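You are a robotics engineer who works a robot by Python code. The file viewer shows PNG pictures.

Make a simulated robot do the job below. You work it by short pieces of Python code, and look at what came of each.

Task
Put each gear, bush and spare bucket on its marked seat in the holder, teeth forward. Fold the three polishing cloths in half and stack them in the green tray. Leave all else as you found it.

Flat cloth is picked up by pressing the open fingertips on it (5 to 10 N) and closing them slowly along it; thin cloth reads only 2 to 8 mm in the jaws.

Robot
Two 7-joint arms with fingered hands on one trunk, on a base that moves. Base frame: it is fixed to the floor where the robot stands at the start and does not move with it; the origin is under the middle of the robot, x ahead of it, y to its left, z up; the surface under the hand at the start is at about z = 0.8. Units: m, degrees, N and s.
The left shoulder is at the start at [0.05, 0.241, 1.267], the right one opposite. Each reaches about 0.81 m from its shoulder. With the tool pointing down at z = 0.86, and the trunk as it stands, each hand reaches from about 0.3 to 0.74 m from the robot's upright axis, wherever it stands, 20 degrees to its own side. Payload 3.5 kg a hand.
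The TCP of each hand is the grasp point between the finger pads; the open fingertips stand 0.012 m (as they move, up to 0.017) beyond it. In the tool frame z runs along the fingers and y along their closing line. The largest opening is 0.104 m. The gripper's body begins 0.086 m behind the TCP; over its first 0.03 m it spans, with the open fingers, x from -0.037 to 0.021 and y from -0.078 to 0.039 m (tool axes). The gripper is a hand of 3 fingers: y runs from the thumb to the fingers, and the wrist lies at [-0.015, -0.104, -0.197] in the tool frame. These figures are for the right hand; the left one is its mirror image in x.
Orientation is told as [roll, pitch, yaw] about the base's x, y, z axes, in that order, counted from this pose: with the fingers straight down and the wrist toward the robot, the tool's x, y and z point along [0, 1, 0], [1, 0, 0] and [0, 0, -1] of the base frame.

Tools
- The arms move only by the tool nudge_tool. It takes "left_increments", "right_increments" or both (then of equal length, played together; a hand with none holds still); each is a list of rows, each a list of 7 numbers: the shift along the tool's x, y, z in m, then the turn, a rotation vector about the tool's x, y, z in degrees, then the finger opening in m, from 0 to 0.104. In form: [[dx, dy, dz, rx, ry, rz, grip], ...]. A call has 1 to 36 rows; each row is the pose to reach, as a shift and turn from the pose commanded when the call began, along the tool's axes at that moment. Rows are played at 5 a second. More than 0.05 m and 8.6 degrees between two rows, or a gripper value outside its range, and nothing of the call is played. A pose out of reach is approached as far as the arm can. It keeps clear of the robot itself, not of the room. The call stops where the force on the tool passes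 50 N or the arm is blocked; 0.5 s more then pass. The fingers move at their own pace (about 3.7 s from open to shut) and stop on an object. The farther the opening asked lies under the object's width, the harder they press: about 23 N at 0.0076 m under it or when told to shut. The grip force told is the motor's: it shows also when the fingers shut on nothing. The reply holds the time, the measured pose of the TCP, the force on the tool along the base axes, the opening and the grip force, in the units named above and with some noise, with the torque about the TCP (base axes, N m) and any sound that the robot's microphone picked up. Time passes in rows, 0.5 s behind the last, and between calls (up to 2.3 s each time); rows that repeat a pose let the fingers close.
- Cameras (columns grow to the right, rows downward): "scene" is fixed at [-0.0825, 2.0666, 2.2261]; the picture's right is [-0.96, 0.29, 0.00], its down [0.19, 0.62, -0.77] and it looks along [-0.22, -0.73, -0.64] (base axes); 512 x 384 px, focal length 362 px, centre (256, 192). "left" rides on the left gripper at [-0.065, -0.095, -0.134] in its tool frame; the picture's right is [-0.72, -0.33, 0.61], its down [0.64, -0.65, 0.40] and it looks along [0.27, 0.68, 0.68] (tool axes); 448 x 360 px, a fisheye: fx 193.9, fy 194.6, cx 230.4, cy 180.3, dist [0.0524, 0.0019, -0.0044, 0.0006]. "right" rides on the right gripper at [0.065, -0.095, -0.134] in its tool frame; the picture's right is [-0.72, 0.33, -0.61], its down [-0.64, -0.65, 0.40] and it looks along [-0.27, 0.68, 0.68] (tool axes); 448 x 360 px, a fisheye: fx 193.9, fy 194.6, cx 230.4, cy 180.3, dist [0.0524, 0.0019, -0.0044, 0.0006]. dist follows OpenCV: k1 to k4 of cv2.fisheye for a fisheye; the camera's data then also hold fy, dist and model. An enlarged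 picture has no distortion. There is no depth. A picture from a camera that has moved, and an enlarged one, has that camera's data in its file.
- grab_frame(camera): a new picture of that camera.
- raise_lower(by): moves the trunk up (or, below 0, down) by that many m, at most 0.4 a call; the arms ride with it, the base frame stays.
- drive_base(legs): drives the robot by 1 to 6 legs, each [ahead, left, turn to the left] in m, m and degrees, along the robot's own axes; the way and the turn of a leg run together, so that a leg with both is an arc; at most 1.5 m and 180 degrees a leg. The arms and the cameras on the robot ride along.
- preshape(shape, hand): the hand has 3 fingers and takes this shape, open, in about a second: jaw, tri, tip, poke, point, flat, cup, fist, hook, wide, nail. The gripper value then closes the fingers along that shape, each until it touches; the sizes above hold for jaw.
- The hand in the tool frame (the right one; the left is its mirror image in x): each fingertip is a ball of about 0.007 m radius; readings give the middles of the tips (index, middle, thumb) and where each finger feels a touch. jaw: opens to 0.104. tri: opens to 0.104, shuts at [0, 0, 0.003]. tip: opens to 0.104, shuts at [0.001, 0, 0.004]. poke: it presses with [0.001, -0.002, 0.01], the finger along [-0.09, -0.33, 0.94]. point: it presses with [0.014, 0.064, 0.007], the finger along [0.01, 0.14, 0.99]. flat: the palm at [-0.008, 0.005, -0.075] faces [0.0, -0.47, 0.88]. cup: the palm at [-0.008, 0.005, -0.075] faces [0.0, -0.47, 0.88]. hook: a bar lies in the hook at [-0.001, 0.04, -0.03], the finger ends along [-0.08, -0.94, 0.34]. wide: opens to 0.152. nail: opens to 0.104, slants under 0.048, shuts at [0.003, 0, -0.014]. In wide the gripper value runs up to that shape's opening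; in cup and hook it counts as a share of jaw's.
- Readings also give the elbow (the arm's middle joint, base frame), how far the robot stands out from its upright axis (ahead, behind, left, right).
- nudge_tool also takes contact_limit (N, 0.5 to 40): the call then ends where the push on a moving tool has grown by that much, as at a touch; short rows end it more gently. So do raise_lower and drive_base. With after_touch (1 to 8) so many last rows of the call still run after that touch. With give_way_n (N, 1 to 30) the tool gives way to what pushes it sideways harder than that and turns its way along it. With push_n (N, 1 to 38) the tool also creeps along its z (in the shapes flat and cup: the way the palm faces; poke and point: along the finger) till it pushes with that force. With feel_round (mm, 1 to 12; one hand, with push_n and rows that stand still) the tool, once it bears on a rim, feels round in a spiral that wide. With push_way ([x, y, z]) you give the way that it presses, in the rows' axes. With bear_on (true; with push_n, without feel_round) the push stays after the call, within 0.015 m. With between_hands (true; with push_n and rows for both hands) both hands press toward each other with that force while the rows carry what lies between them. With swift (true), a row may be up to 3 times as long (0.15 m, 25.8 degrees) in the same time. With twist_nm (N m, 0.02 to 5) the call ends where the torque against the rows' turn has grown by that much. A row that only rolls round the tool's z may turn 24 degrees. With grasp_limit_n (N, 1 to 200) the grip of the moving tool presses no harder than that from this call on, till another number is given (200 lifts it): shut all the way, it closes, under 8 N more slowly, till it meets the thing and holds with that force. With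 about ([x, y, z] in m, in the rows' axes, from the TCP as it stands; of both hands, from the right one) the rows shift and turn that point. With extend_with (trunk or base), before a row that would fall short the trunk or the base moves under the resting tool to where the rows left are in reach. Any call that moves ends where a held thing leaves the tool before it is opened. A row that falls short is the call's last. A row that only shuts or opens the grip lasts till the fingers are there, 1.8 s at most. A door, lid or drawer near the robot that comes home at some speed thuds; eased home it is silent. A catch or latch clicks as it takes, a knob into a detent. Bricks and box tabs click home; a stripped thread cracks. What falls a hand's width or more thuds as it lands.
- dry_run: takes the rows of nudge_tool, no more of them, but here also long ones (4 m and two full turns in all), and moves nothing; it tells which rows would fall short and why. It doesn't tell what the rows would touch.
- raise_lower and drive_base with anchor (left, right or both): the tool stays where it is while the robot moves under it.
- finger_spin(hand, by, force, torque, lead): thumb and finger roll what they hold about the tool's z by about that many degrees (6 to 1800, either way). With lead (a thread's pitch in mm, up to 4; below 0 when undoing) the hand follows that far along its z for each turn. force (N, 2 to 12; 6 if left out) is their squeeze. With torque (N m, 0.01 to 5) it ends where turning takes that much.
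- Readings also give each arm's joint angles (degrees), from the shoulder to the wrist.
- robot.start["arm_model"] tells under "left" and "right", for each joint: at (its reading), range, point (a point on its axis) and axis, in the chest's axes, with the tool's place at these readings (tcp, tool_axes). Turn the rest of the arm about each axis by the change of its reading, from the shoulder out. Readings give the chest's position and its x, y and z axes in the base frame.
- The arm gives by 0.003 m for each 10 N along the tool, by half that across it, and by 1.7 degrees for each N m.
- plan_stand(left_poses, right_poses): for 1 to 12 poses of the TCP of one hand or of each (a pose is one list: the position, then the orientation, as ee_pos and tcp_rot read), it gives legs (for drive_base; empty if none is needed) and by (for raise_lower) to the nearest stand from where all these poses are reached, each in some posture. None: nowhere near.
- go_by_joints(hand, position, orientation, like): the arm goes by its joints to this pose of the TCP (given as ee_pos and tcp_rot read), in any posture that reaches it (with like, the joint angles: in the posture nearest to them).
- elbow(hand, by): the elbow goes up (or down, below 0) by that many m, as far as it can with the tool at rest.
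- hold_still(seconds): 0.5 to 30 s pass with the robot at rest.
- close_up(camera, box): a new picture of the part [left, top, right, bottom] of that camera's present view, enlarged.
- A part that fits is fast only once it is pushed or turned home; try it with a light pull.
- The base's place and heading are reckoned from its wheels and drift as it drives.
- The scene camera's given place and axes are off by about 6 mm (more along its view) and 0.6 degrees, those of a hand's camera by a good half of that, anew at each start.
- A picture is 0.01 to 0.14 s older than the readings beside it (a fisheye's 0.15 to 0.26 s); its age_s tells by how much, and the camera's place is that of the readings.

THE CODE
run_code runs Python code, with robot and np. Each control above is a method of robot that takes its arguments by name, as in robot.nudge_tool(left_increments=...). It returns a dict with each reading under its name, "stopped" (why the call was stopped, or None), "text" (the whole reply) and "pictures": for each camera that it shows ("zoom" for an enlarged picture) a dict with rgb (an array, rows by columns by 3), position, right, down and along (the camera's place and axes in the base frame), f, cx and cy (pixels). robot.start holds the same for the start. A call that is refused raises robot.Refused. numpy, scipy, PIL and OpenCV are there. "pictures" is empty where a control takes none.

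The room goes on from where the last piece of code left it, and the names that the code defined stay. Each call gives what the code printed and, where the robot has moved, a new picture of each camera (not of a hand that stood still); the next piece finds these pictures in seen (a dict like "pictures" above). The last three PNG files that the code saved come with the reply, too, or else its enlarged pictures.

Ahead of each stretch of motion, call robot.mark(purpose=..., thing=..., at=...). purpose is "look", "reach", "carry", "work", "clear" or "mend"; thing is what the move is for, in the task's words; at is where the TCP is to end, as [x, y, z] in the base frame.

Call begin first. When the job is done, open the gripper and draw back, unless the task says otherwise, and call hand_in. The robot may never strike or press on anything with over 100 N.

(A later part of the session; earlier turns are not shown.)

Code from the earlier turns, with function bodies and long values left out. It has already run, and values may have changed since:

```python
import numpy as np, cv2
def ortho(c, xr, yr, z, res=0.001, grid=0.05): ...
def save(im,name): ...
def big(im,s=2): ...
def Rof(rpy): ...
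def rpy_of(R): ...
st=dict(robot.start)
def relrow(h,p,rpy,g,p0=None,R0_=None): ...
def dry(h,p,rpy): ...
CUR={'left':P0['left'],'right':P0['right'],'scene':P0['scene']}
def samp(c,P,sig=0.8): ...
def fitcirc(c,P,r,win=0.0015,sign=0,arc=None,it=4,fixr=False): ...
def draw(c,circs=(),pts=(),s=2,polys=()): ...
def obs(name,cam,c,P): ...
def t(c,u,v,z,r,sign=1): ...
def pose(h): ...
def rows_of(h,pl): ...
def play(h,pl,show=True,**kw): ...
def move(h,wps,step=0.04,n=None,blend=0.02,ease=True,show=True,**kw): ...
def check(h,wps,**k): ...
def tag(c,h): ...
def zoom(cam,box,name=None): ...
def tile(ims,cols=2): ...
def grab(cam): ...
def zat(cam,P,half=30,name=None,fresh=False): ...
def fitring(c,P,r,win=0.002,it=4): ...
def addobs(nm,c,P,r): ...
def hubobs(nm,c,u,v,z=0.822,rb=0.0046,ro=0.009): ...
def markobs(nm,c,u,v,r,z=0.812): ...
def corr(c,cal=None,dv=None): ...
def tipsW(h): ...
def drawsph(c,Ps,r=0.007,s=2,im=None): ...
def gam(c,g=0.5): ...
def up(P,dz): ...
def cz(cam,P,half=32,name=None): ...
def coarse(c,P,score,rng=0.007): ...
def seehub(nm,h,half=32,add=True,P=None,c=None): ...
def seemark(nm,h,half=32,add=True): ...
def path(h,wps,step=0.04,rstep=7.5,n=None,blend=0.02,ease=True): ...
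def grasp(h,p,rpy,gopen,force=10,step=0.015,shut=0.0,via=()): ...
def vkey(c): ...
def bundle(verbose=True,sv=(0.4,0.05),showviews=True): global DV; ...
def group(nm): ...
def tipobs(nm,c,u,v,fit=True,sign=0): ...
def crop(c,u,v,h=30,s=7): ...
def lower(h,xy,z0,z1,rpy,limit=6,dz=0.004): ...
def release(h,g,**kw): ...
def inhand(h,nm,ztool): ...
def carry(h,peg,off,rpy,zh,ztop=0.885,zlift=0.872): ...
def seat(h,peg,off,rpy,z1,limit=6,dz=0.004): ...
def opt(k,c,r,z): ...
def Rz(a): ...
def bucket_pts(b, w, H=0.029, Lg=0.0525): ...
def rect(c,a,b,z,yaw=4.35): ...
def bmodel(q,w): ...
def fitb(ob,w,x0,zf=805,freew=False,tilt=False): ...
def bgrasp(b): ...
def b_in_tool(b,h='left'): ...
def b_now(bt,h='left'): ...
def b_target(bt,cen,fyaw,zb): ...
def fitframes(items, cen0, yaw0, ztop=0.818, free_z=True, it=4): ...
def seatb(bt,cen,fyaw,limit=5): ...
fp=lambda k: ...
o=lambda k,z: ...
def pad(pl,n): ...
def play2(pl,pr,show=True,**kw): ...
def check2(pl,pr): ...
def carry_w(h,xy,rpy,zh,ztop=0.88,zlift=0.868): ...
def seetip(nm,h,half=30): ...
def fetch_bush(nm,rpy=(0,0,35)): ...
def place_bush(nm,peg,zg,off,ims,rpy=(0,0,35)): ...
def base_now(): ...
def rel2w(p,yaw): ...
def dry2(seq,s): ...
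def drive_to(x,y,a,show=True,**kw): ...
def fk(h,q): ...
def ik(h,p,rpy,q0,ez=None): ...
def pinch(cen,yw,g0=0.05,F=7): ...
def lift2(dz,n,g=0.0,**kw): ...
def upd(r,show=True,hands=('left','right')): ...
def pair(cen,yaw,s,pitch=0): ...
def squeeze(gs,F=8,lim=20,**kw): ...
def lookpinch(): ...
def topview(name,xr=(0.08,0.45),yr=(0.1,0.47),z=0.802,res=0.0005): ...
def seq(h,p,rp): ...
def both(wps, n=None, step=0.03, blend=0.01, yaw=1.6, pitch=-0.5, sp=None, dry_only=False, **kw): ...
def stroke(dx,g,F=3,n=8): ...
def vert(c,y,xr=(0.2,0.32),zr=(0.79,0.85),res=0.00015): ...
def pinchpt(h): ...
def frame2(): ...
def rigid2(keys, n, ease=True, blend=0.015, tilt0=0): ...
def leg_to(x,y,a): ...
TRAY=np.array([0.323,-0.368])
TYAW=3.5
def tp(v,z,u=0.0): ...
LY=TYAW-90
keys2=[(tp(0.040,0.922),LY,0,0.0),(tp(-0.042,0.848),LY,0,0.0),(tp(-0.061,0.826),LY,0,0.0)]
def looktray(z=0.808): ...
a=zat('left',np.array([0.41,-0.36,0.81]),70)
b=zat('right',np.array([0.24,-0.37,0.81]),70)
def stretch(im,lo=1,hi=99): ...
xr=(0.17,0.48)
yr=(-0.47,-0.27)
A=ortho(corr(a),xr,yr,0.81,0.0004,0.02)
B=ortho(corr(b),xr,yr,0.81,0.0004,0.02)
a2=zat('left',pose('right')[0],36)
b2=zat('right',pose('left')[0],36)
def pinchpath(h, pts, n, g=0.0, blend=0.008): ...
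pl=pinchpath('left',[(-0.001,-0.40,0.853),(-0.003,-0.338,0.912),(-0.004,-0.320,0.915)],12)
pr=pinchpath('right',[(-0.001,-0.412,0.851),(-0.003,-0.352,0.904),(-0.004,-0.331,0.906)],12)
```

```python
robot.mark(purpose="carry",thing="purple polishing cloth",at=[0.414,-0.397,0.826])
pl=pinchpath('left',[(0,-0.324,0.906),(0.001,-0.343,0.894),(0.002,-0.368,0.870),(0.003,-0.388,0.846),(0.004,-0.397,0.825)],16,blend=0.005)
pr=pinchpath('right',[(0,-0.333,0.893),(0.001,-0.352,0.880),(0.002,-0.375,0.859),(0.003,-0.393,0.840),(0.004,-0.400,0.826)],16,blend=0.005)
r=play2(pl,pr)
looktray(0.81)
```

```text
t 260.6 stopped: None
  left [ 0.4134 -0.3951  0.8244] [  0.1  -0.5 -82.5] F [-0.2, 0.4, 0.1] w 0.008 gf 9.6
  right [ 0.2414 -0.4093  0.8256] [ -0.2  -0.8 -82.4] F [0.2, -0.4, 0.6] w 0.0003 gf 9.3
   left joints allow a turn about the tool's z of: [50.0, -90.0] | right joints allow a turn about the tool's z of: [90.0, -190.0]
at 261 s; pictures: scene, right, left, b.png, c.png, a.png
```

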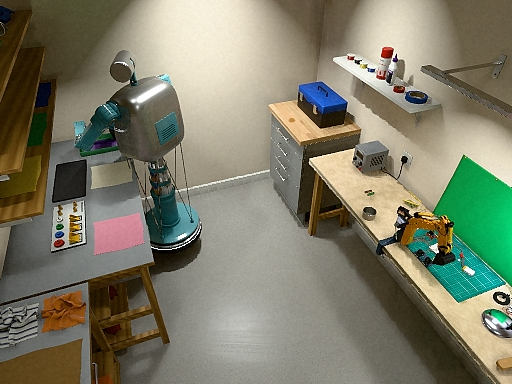

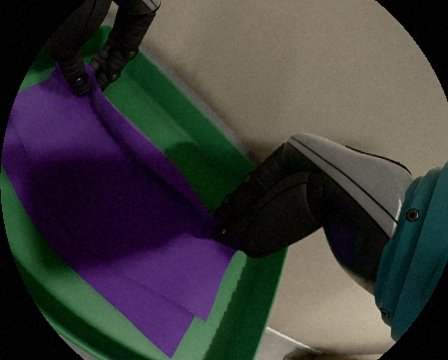

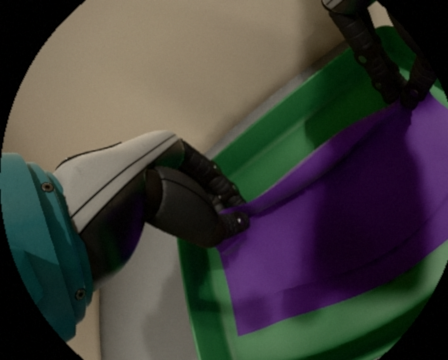

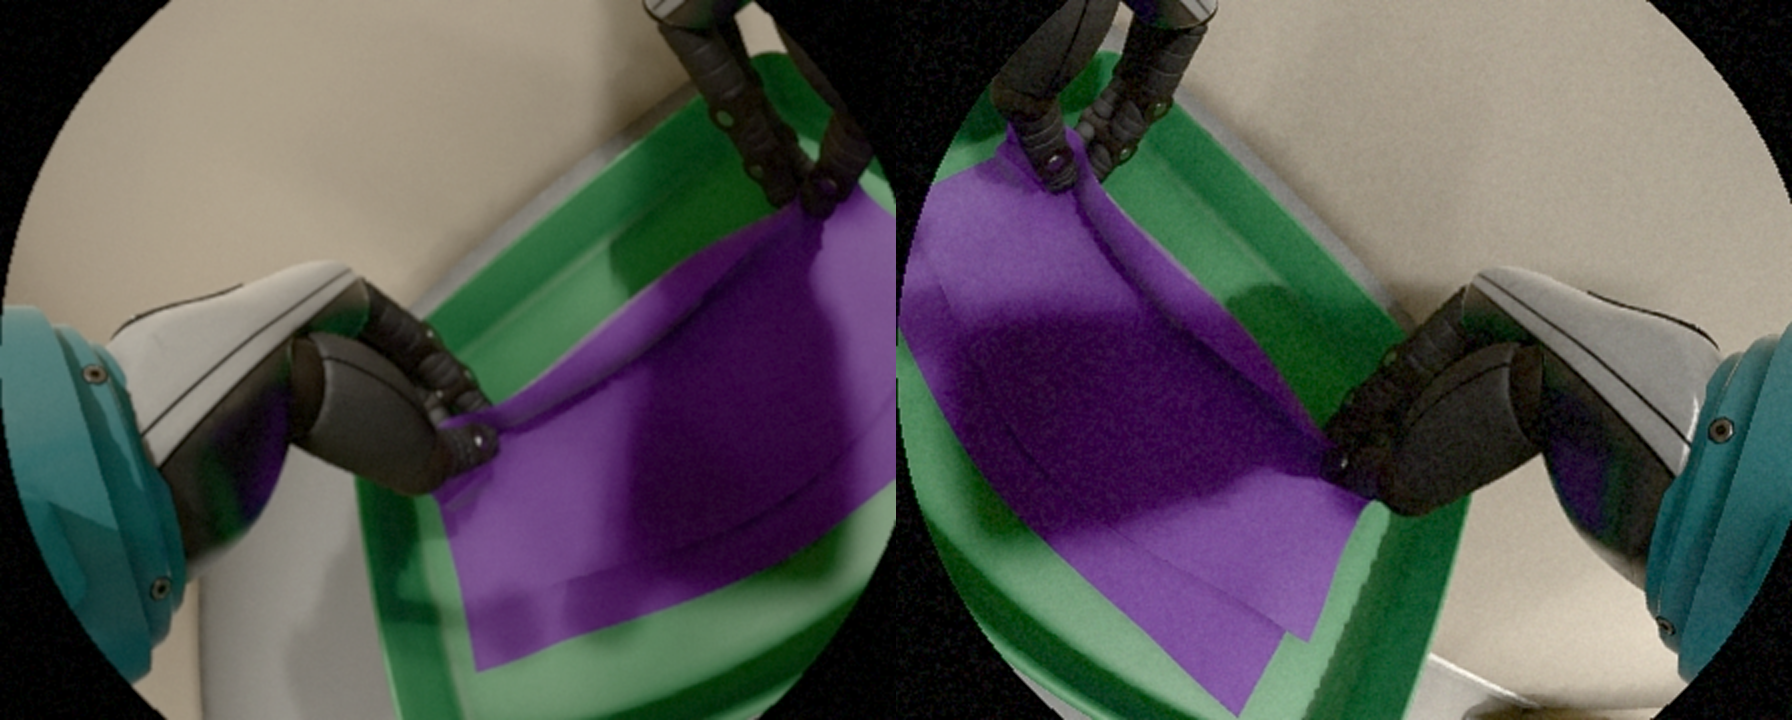

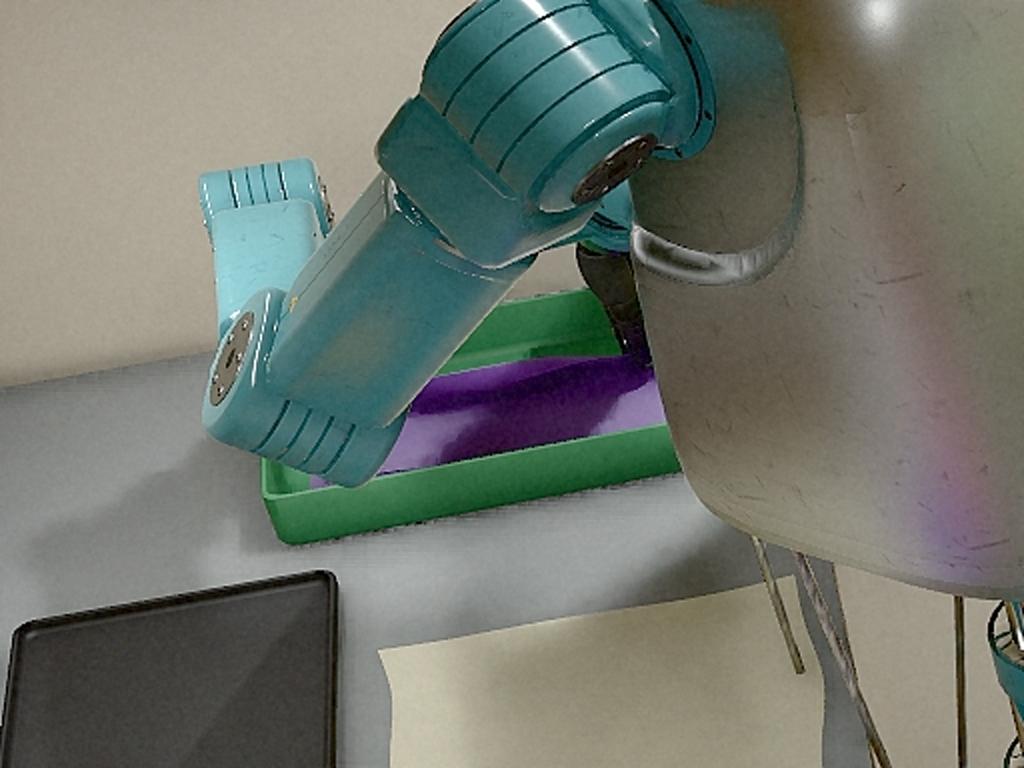

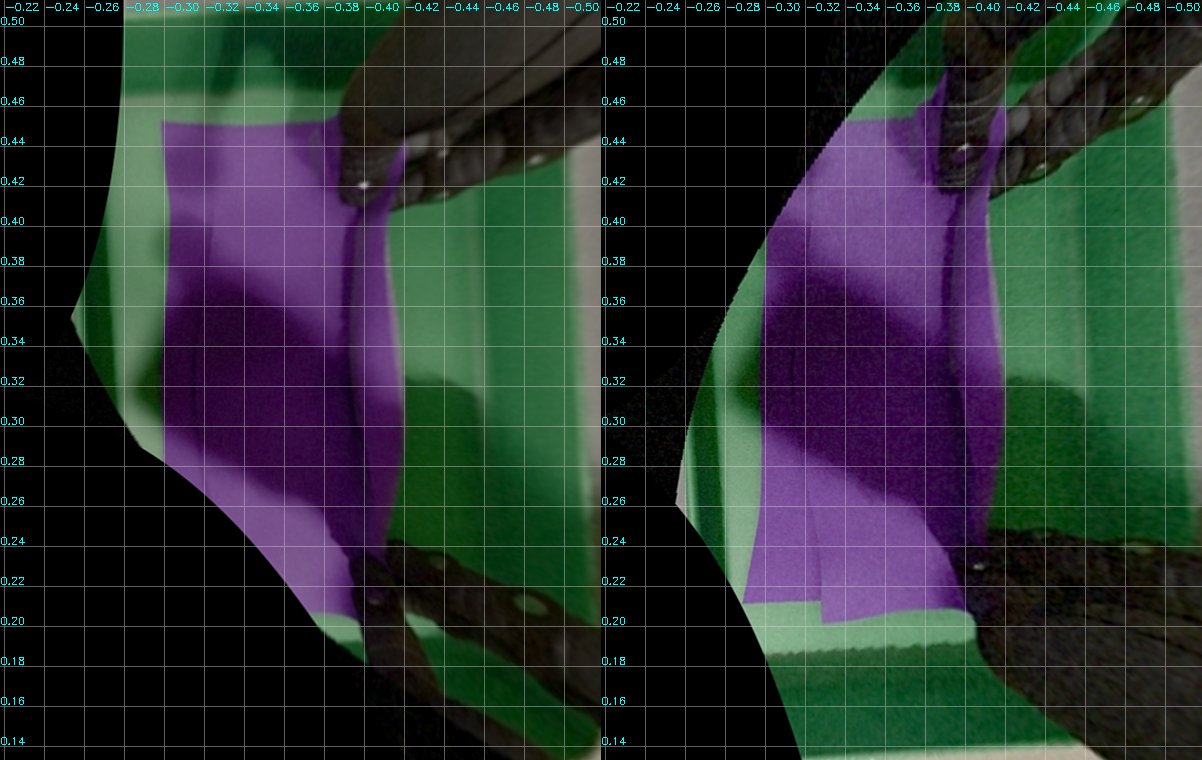

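```python
a2=zat('left',pose('right')[0]+[0.02,0,-0.005],50); b2=zat('right',pose('left')[0]+[-0.01,0,-0.005],50)
save(tile([big(gam(a2,0.55)['rgb']),big(gam(b2,0.55)['rgb'])]),'c.png')
a2=zat('left',pose('left')[0]+[0.02,0.01,-0.005],50); b2=zat('right',pose('right')[0]+[-0.02,0.02,-0.005],50)
save(tile([big(gam(a2,0.55)['rgb']),big(gam(b2,0.55)['rgb'])]),'b.png')
```

```text
at 261 s; pictures: c.png, b.png
```

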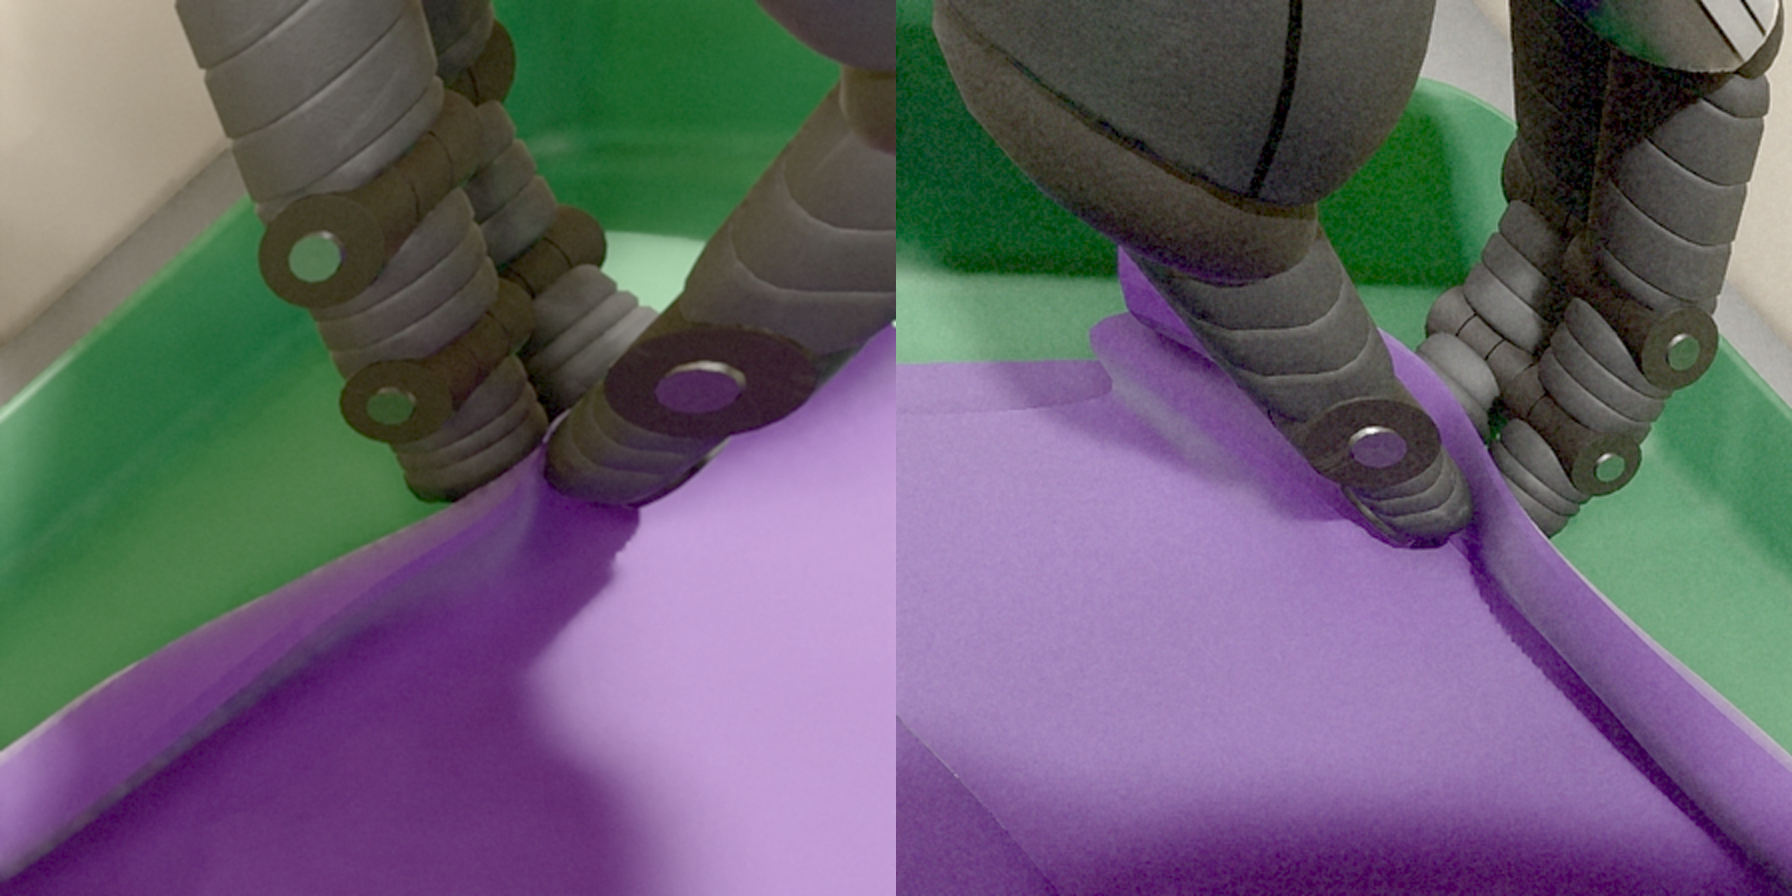

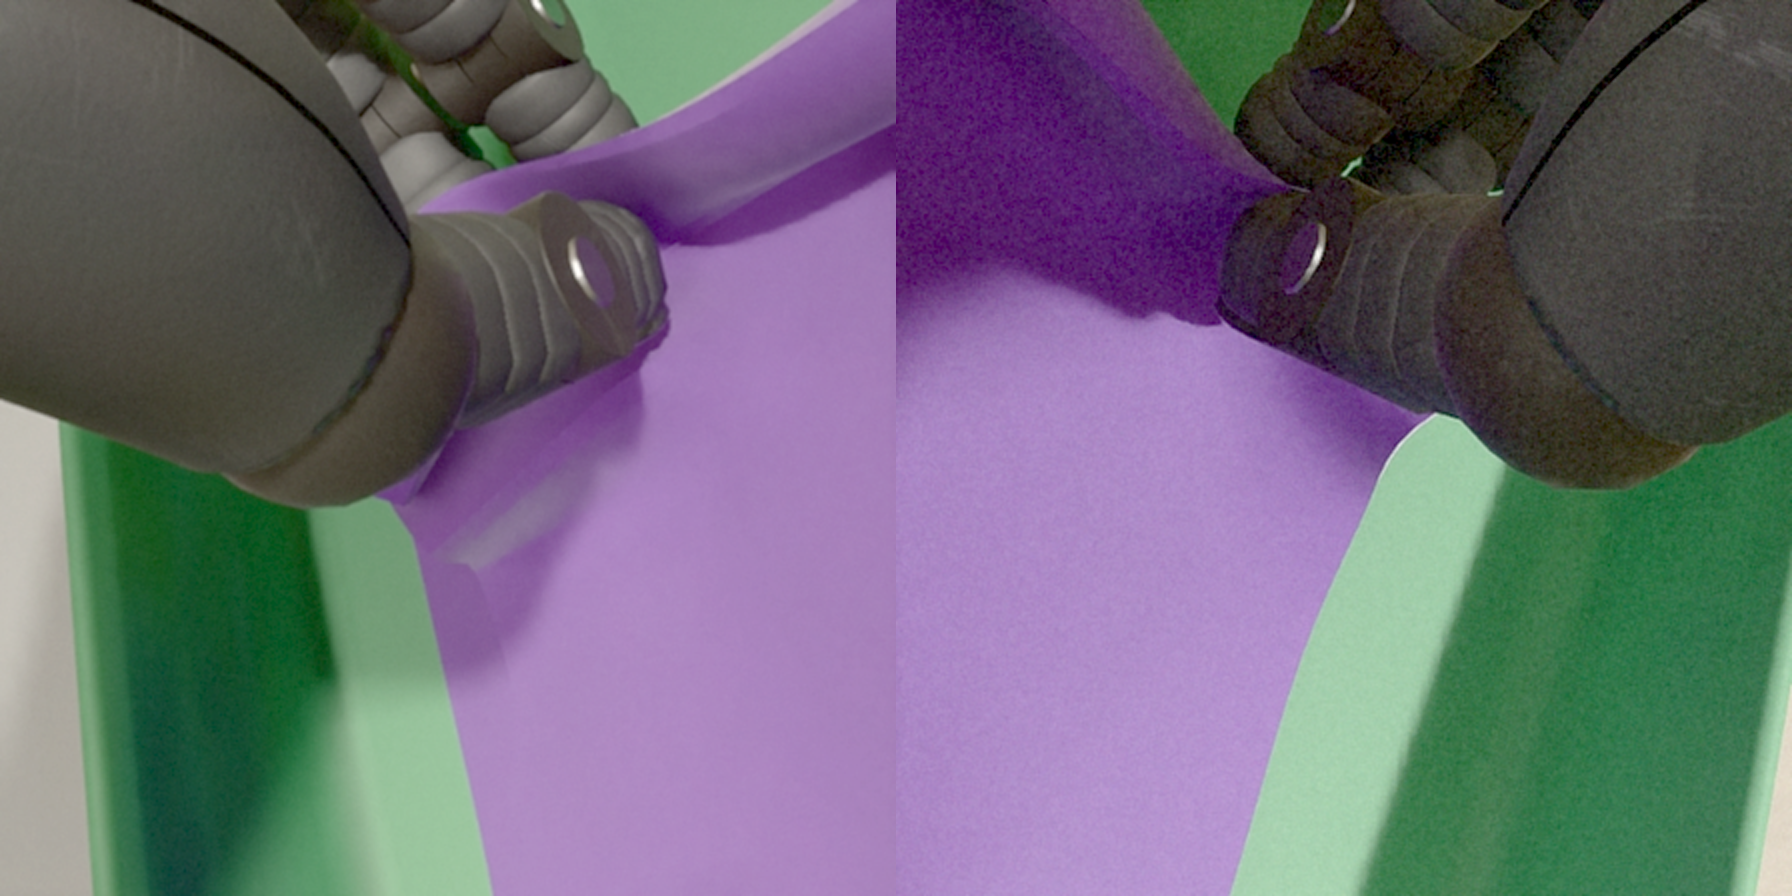

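```python
robot.mark(purpose="clear",thing="purple polishing cloth",at=[0.41,-0.39,0.94])
def letgo(dl,dr,g=0.016,zup=0.94,back=0.03):
    out=[]
    for h,d in (('left',dl),('right',dr)):
        p,R=pose(h); e=Rz(TYAW)@np.array([0,-1,0]); u=np.array([0,0,1.]); H=zup-p[2]
        P=[(0.1*d,0),(0.22*d,0),(0.36*d,0),(0.55*d,0),(0.75*d,0),(0.92*d,0.001),(d,0.005),(d,0.016),(d-0.003,0.035),(d-0.25*back,0.35*H+0.02),(d-0.6*back,0.75*H),(d-0.9*back,0.94*H),(d-back,H)]
        out.append([(p+e*a+u*b,R,g if i<8 else 0.04) for i,(a,b) in enumerate(P)])
    return out
pl,pr=letgo(0.031,0.028)
print(check2(pl,pr))
r=play2(pl,pr)
print(st['left_elbow'],st['right_elbow'])
looktray(0.81)
```

```text
['every row is in reach']
t 263.7 stopped: None
  left [ 0.4133 -0.3954  0.9404] [  0.1  -0.6 -82.5] F [0.1, -0.8, -0.1] w 0.0399 gf 0.0
  right [ 0.2404 -0.4071  0.9405] [ -0.1  -0.8 -82.4] F [1.0, -1.2, -0.3] w 0.0395 gf 0.1
   left joints allow a turn about the tool's z of: [70.0, -50.0] | right joints allow a turn about the tool's z of: [60.0, -100.0]
[0.402, -0.013, 1.087] [0.01, -0.471, 1.232]
at 264 s; pictures: scene, right, left, b.png, c.png, a.png
```

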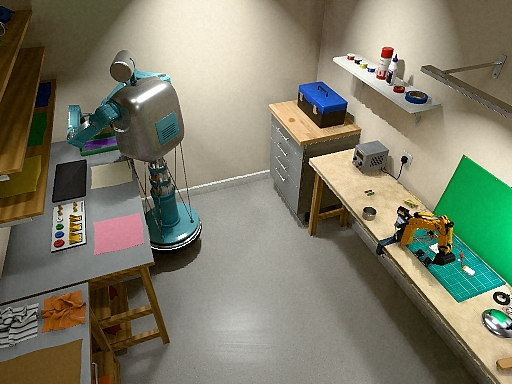

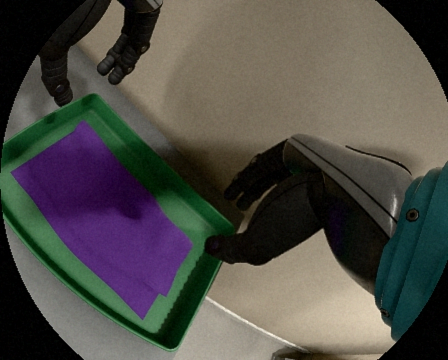

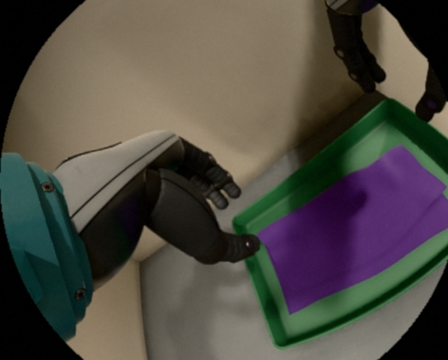

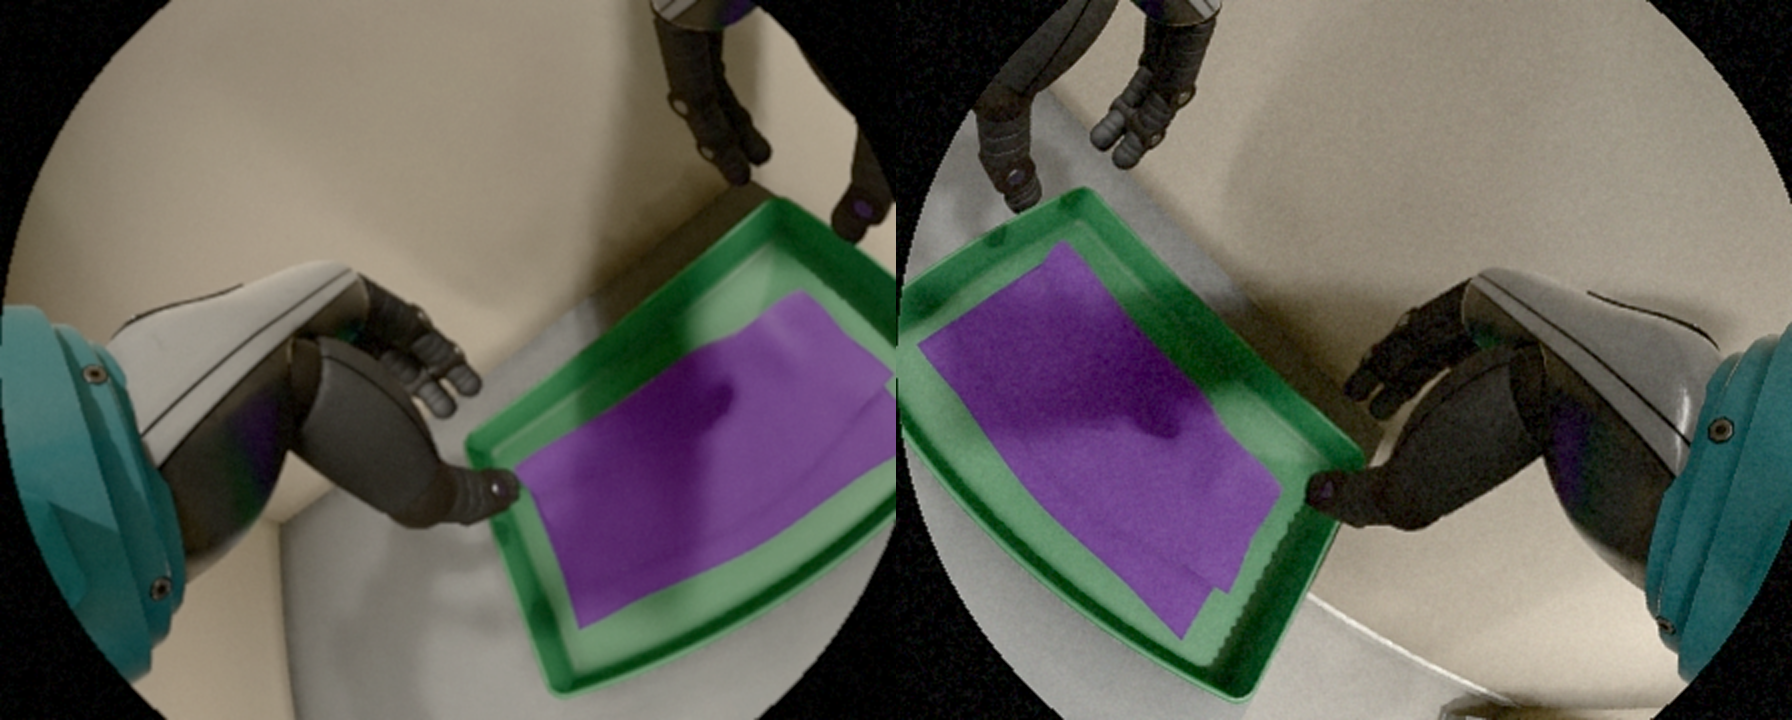

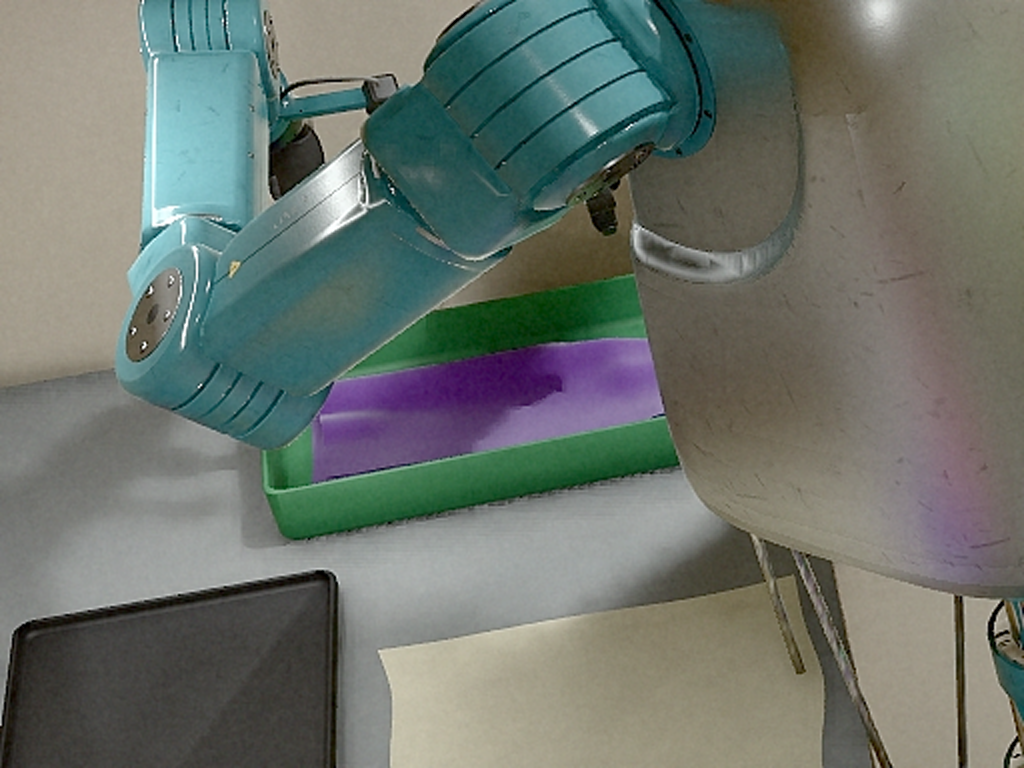

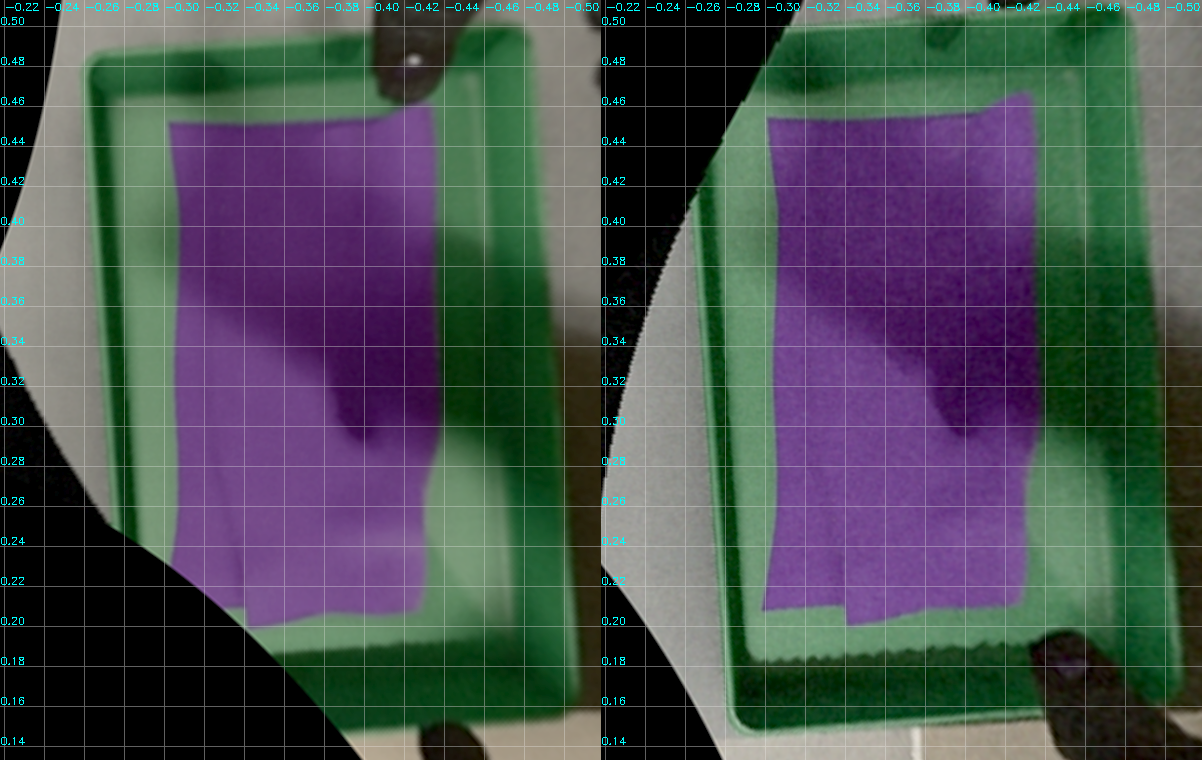

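```python
a2=zat('left',np.array([0.24,-0.39,0.81]),45); b2=zat('right',np.array([0.23,-0.38,0.81]),50)
save(tile([big(gam(a2,0.6)['rgb']),big(gam(b2,0.6)['rgb'])]),'c.png')
a3=zat('left',np.array([0.42,-0.39,0.81]),50); b3=zat('right',np.array([0.42,-0.39,0.81]),45)
save(tile([big(gam(a3,0.6)['rgb']),big(gam(b3,0.6)['rgb'])]),'b.png')
a=ortho(corr(CUR['left']),(0.13,0.52),(-0.54,-0.23),0.836,0.0005,0.02); b=ortho(corr(CUR['right']),(0.13,0.52),(-0.54,-0.23),0.836,0.0005,0.02)
save(np.hstack([gam({'rgb':a},0.7)['rgb'],gam({'rgb':b},0.7)['rgb']]),'a.png')
```

```text
at 264 s; pictures: c.png, b.png, a.png
```

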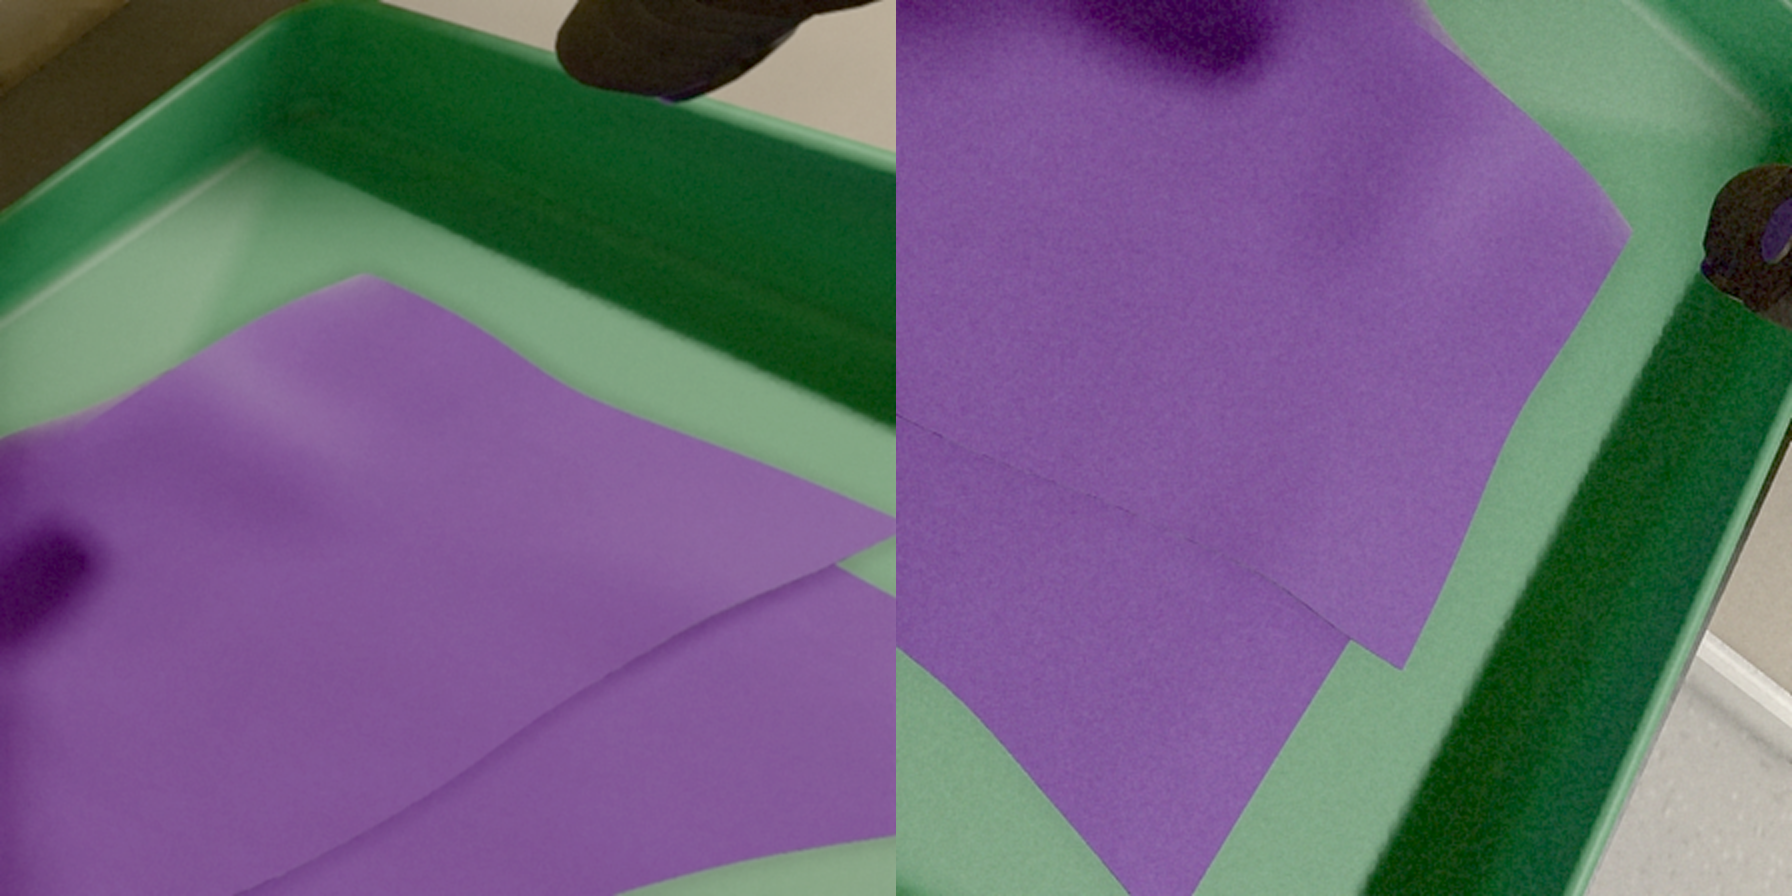

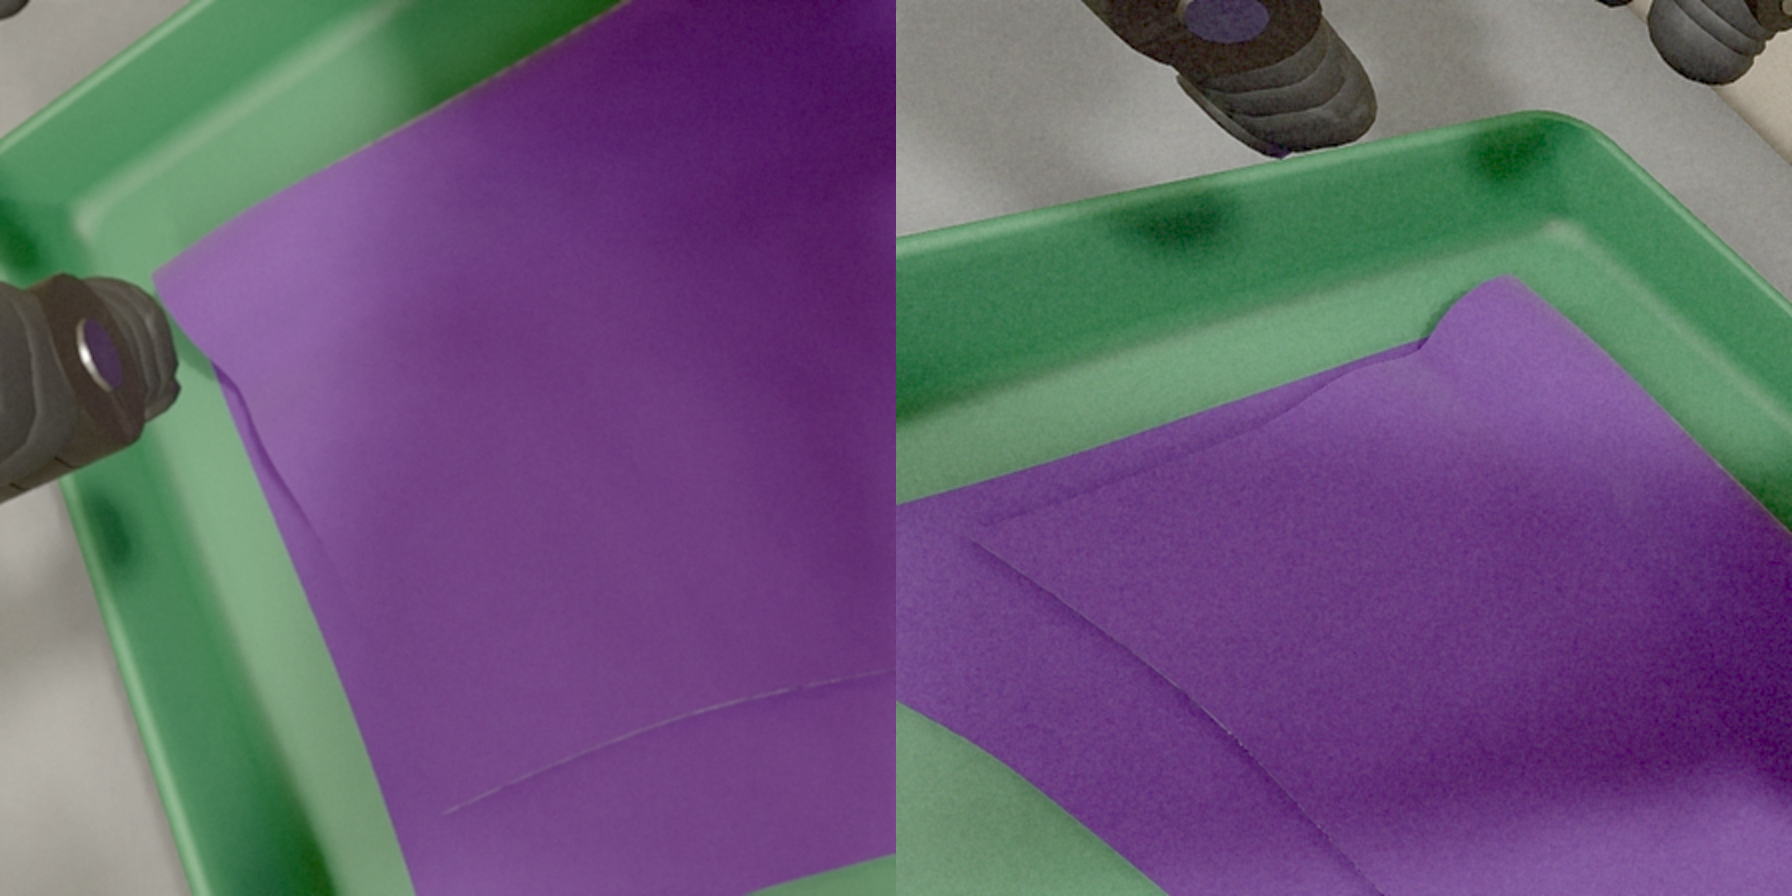

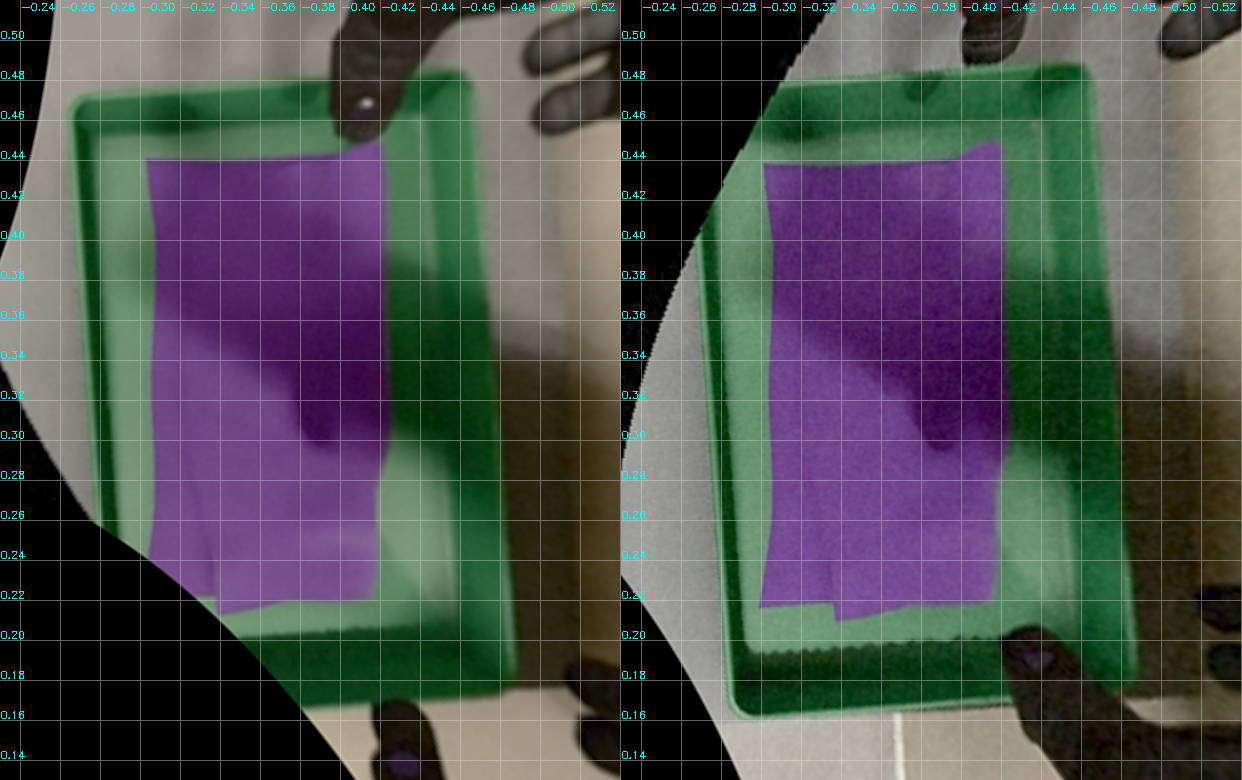

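```python
TRAY=np.array([0.324,-0.376]); TYAW=3.9; LY=TYAW-90
robot.mark(purpose="mend",thing="purple polishing cloth",at=[0.232,-0.356,0.82])
tgt=np.array([0.232,-0.356,0.826])
pl=path('right',[(tgt+[0,-0.005,0.04],(0,-0.5,-84),0.0),(tgt,(0,-0.5,-84),0.0)],n=10)
r=play('right',pl)
print(st['right_fingertips'],st['right_elbow'])
p,R=pose('right')
r=play('right',[(p-[0,0,0.0007*(i+1)],R,0.0) for i in range(20)],contact_limit=3)
print(st['right_fingertips'],st.get('right_touch'))
grab('left');grab('right')
a2=zat('left',np.array([0.235,-0.36,0.81]),45); b2=zat('right',np.array([0.23,-0.34,0.81]),70)
save(tile([big(gam(a2,0.6)['rgb']),big(gam(b2,0.6)['rgb'])]),'c.png')
```

```text
t 266.2 stopped: None
  right [ 0.2327 -0.3556  0.8258] [ -0.1  -0.4 -83.8] F [0.2, -0.7, 0.2] w 0.0 gf 3.1
   right joints allow a turn about the tool's z of: [70.0, -360.0]
[[0.0059, 0.0055, 0.0042], [-0.0107, 0.0049, 0.0031], [-0.0009, -0.005, 0.0032]] [0.032, -0.427, 1.153]
t 270.1 stopped: stopped in row 17 (right hand): the force on the tool passed its limit at 63 N (the readings are from after the stop); the commanded pose is now the measured one
  right [ 0.2343 -0.3576  0.8182] [ -0.2  -0.4 -83.8] F [0.6, 0.4, 0.7] w 0.0 gf 10.0
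   right joints allow a turn about the tool's z of: [80.0, -360.0] | stops so far: 1, the hardest at 63 N | stopped in row 17 (right hand): the force on the tool passed its limit at 63 N (the readings are from after the stop); the commanded pose is now the measured one
[[0.0068, 0.004, 0.0039], [-0.0107, 0.004, 0.0033], [-0.0013, -0.0012, 0.0026]] None
at 270 s; hardest force stop 63 N; pictures: scene, right, c.png
```

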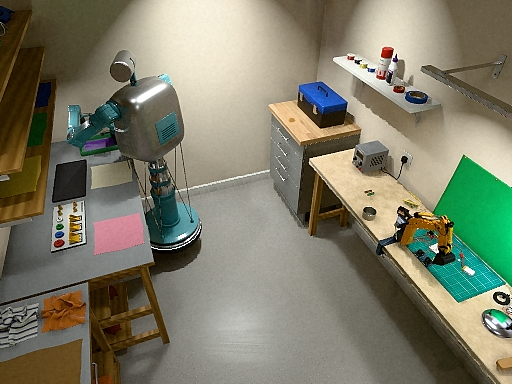

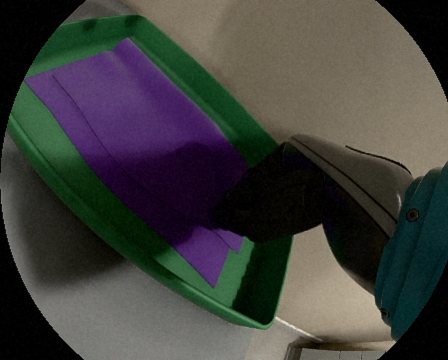

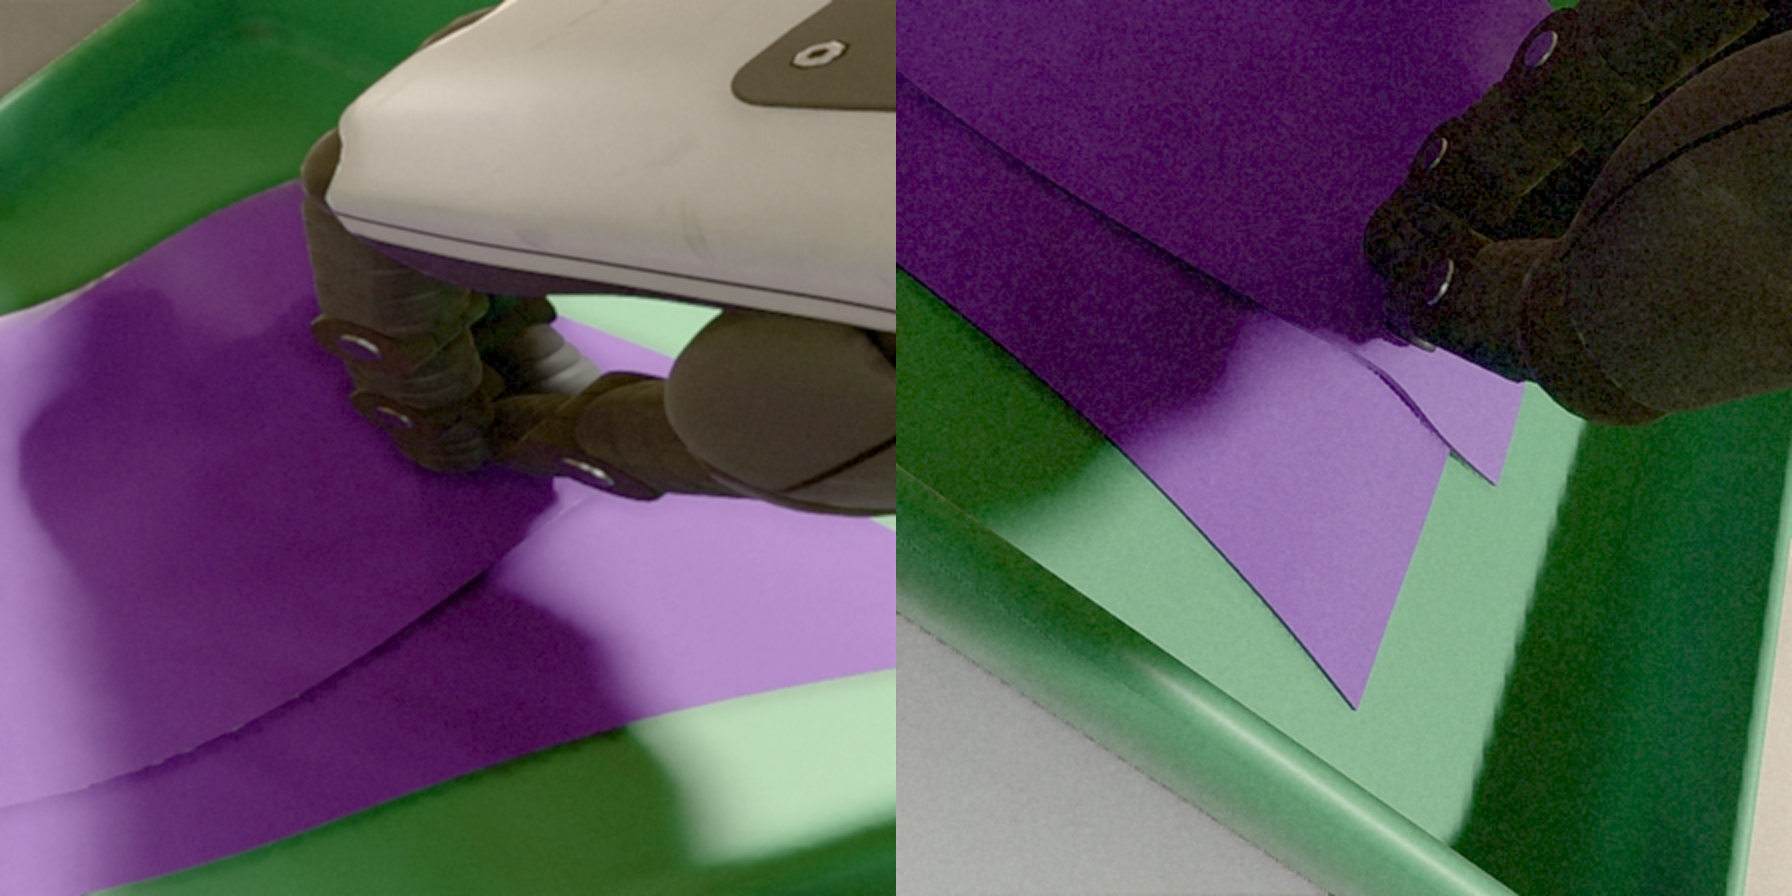

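```python
looktray(0.808); print(st['right_elbow'],st['right_joint angles'],st['right_contact_force'],st['right_wrist_torque']); print(r['text'])
```

```text
[0.027, -0.425, 1.141] [72.2, 4.7, -114.8, 90.3, 38.7, -92.9, 138.2] [0.6, 0.4, 0.7] [0.0, 0.06, -0.06]
t: 270.1
left_ee_pos: [0.4136, -0.3955, 0.94]
left_tcp_rot: [0.1, -0.5, -82.5]
left_contact_force: [-0.4, -0.7, -0.2]
left_wrist_torque: [0.08, -0.05, 0.03]
left_grip_width: 0.0399
left_grasp_force: 0.1
left_shape: jaw
left_fingertips: [[-0.0067, 0.0266, 0.0044], [0.0112, 0.0266, 0.0038], [0.0003, -0.0277, 0.0036]]
left_joint angles: [53.0, 18.8, -50.0, 83.7, 40.7, -67.2, 9.9]
left_elbow: [0.402, -0.013, 1.087]
right_ee_pos: [0.2343, -0.3576, 0.8182]
right_tcp_rot: [-0.2, -0.4, -83.8]
right_contact_force: [0.6, 0.4, 0.7]
right_wrist_torque: [0.0, 0.06, -0.06]
right_grip_width: 0.0
right_grasp_force: 10.0
right_shape: jaw
right_fingertips: [[0.0068, 0.004, 0.0039], [-0.0107, 0.004, 0.0033], [-0.0013, -0.0012, 0.0026]]
right_joint angles: [72.2, 4.7, -114.8, 90.3, 38.7, -92.9, 138.2]
right_elbow: [0.027, -0.425, 1.141]
right joints allow a turn about the tool's z of: [80.0, -360.0]
trunk travel left (down, up): [-0.364, 0.39]
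robot x, y, heading: [-0.0207, -0.0245, -47.1]
stands out: [0.63, 0.24, 0.39, 0.31]
chest position: [-0.0001, -0.0461, 1.2698]
chest axes: [[0.6807, -0.728, -0.082], [0.7305, 0.683, 0.0], [0.056, -0.0599, 0.9966]]
stops so far: 1, the hardest at 63 N
stopped in row 17 (right hand): the force on the tool passed its limit at 63 N (the readings are from after the stop); the commanded pose is now the measured one
at 270 s; pictures: b.png, c.png, a.png
```

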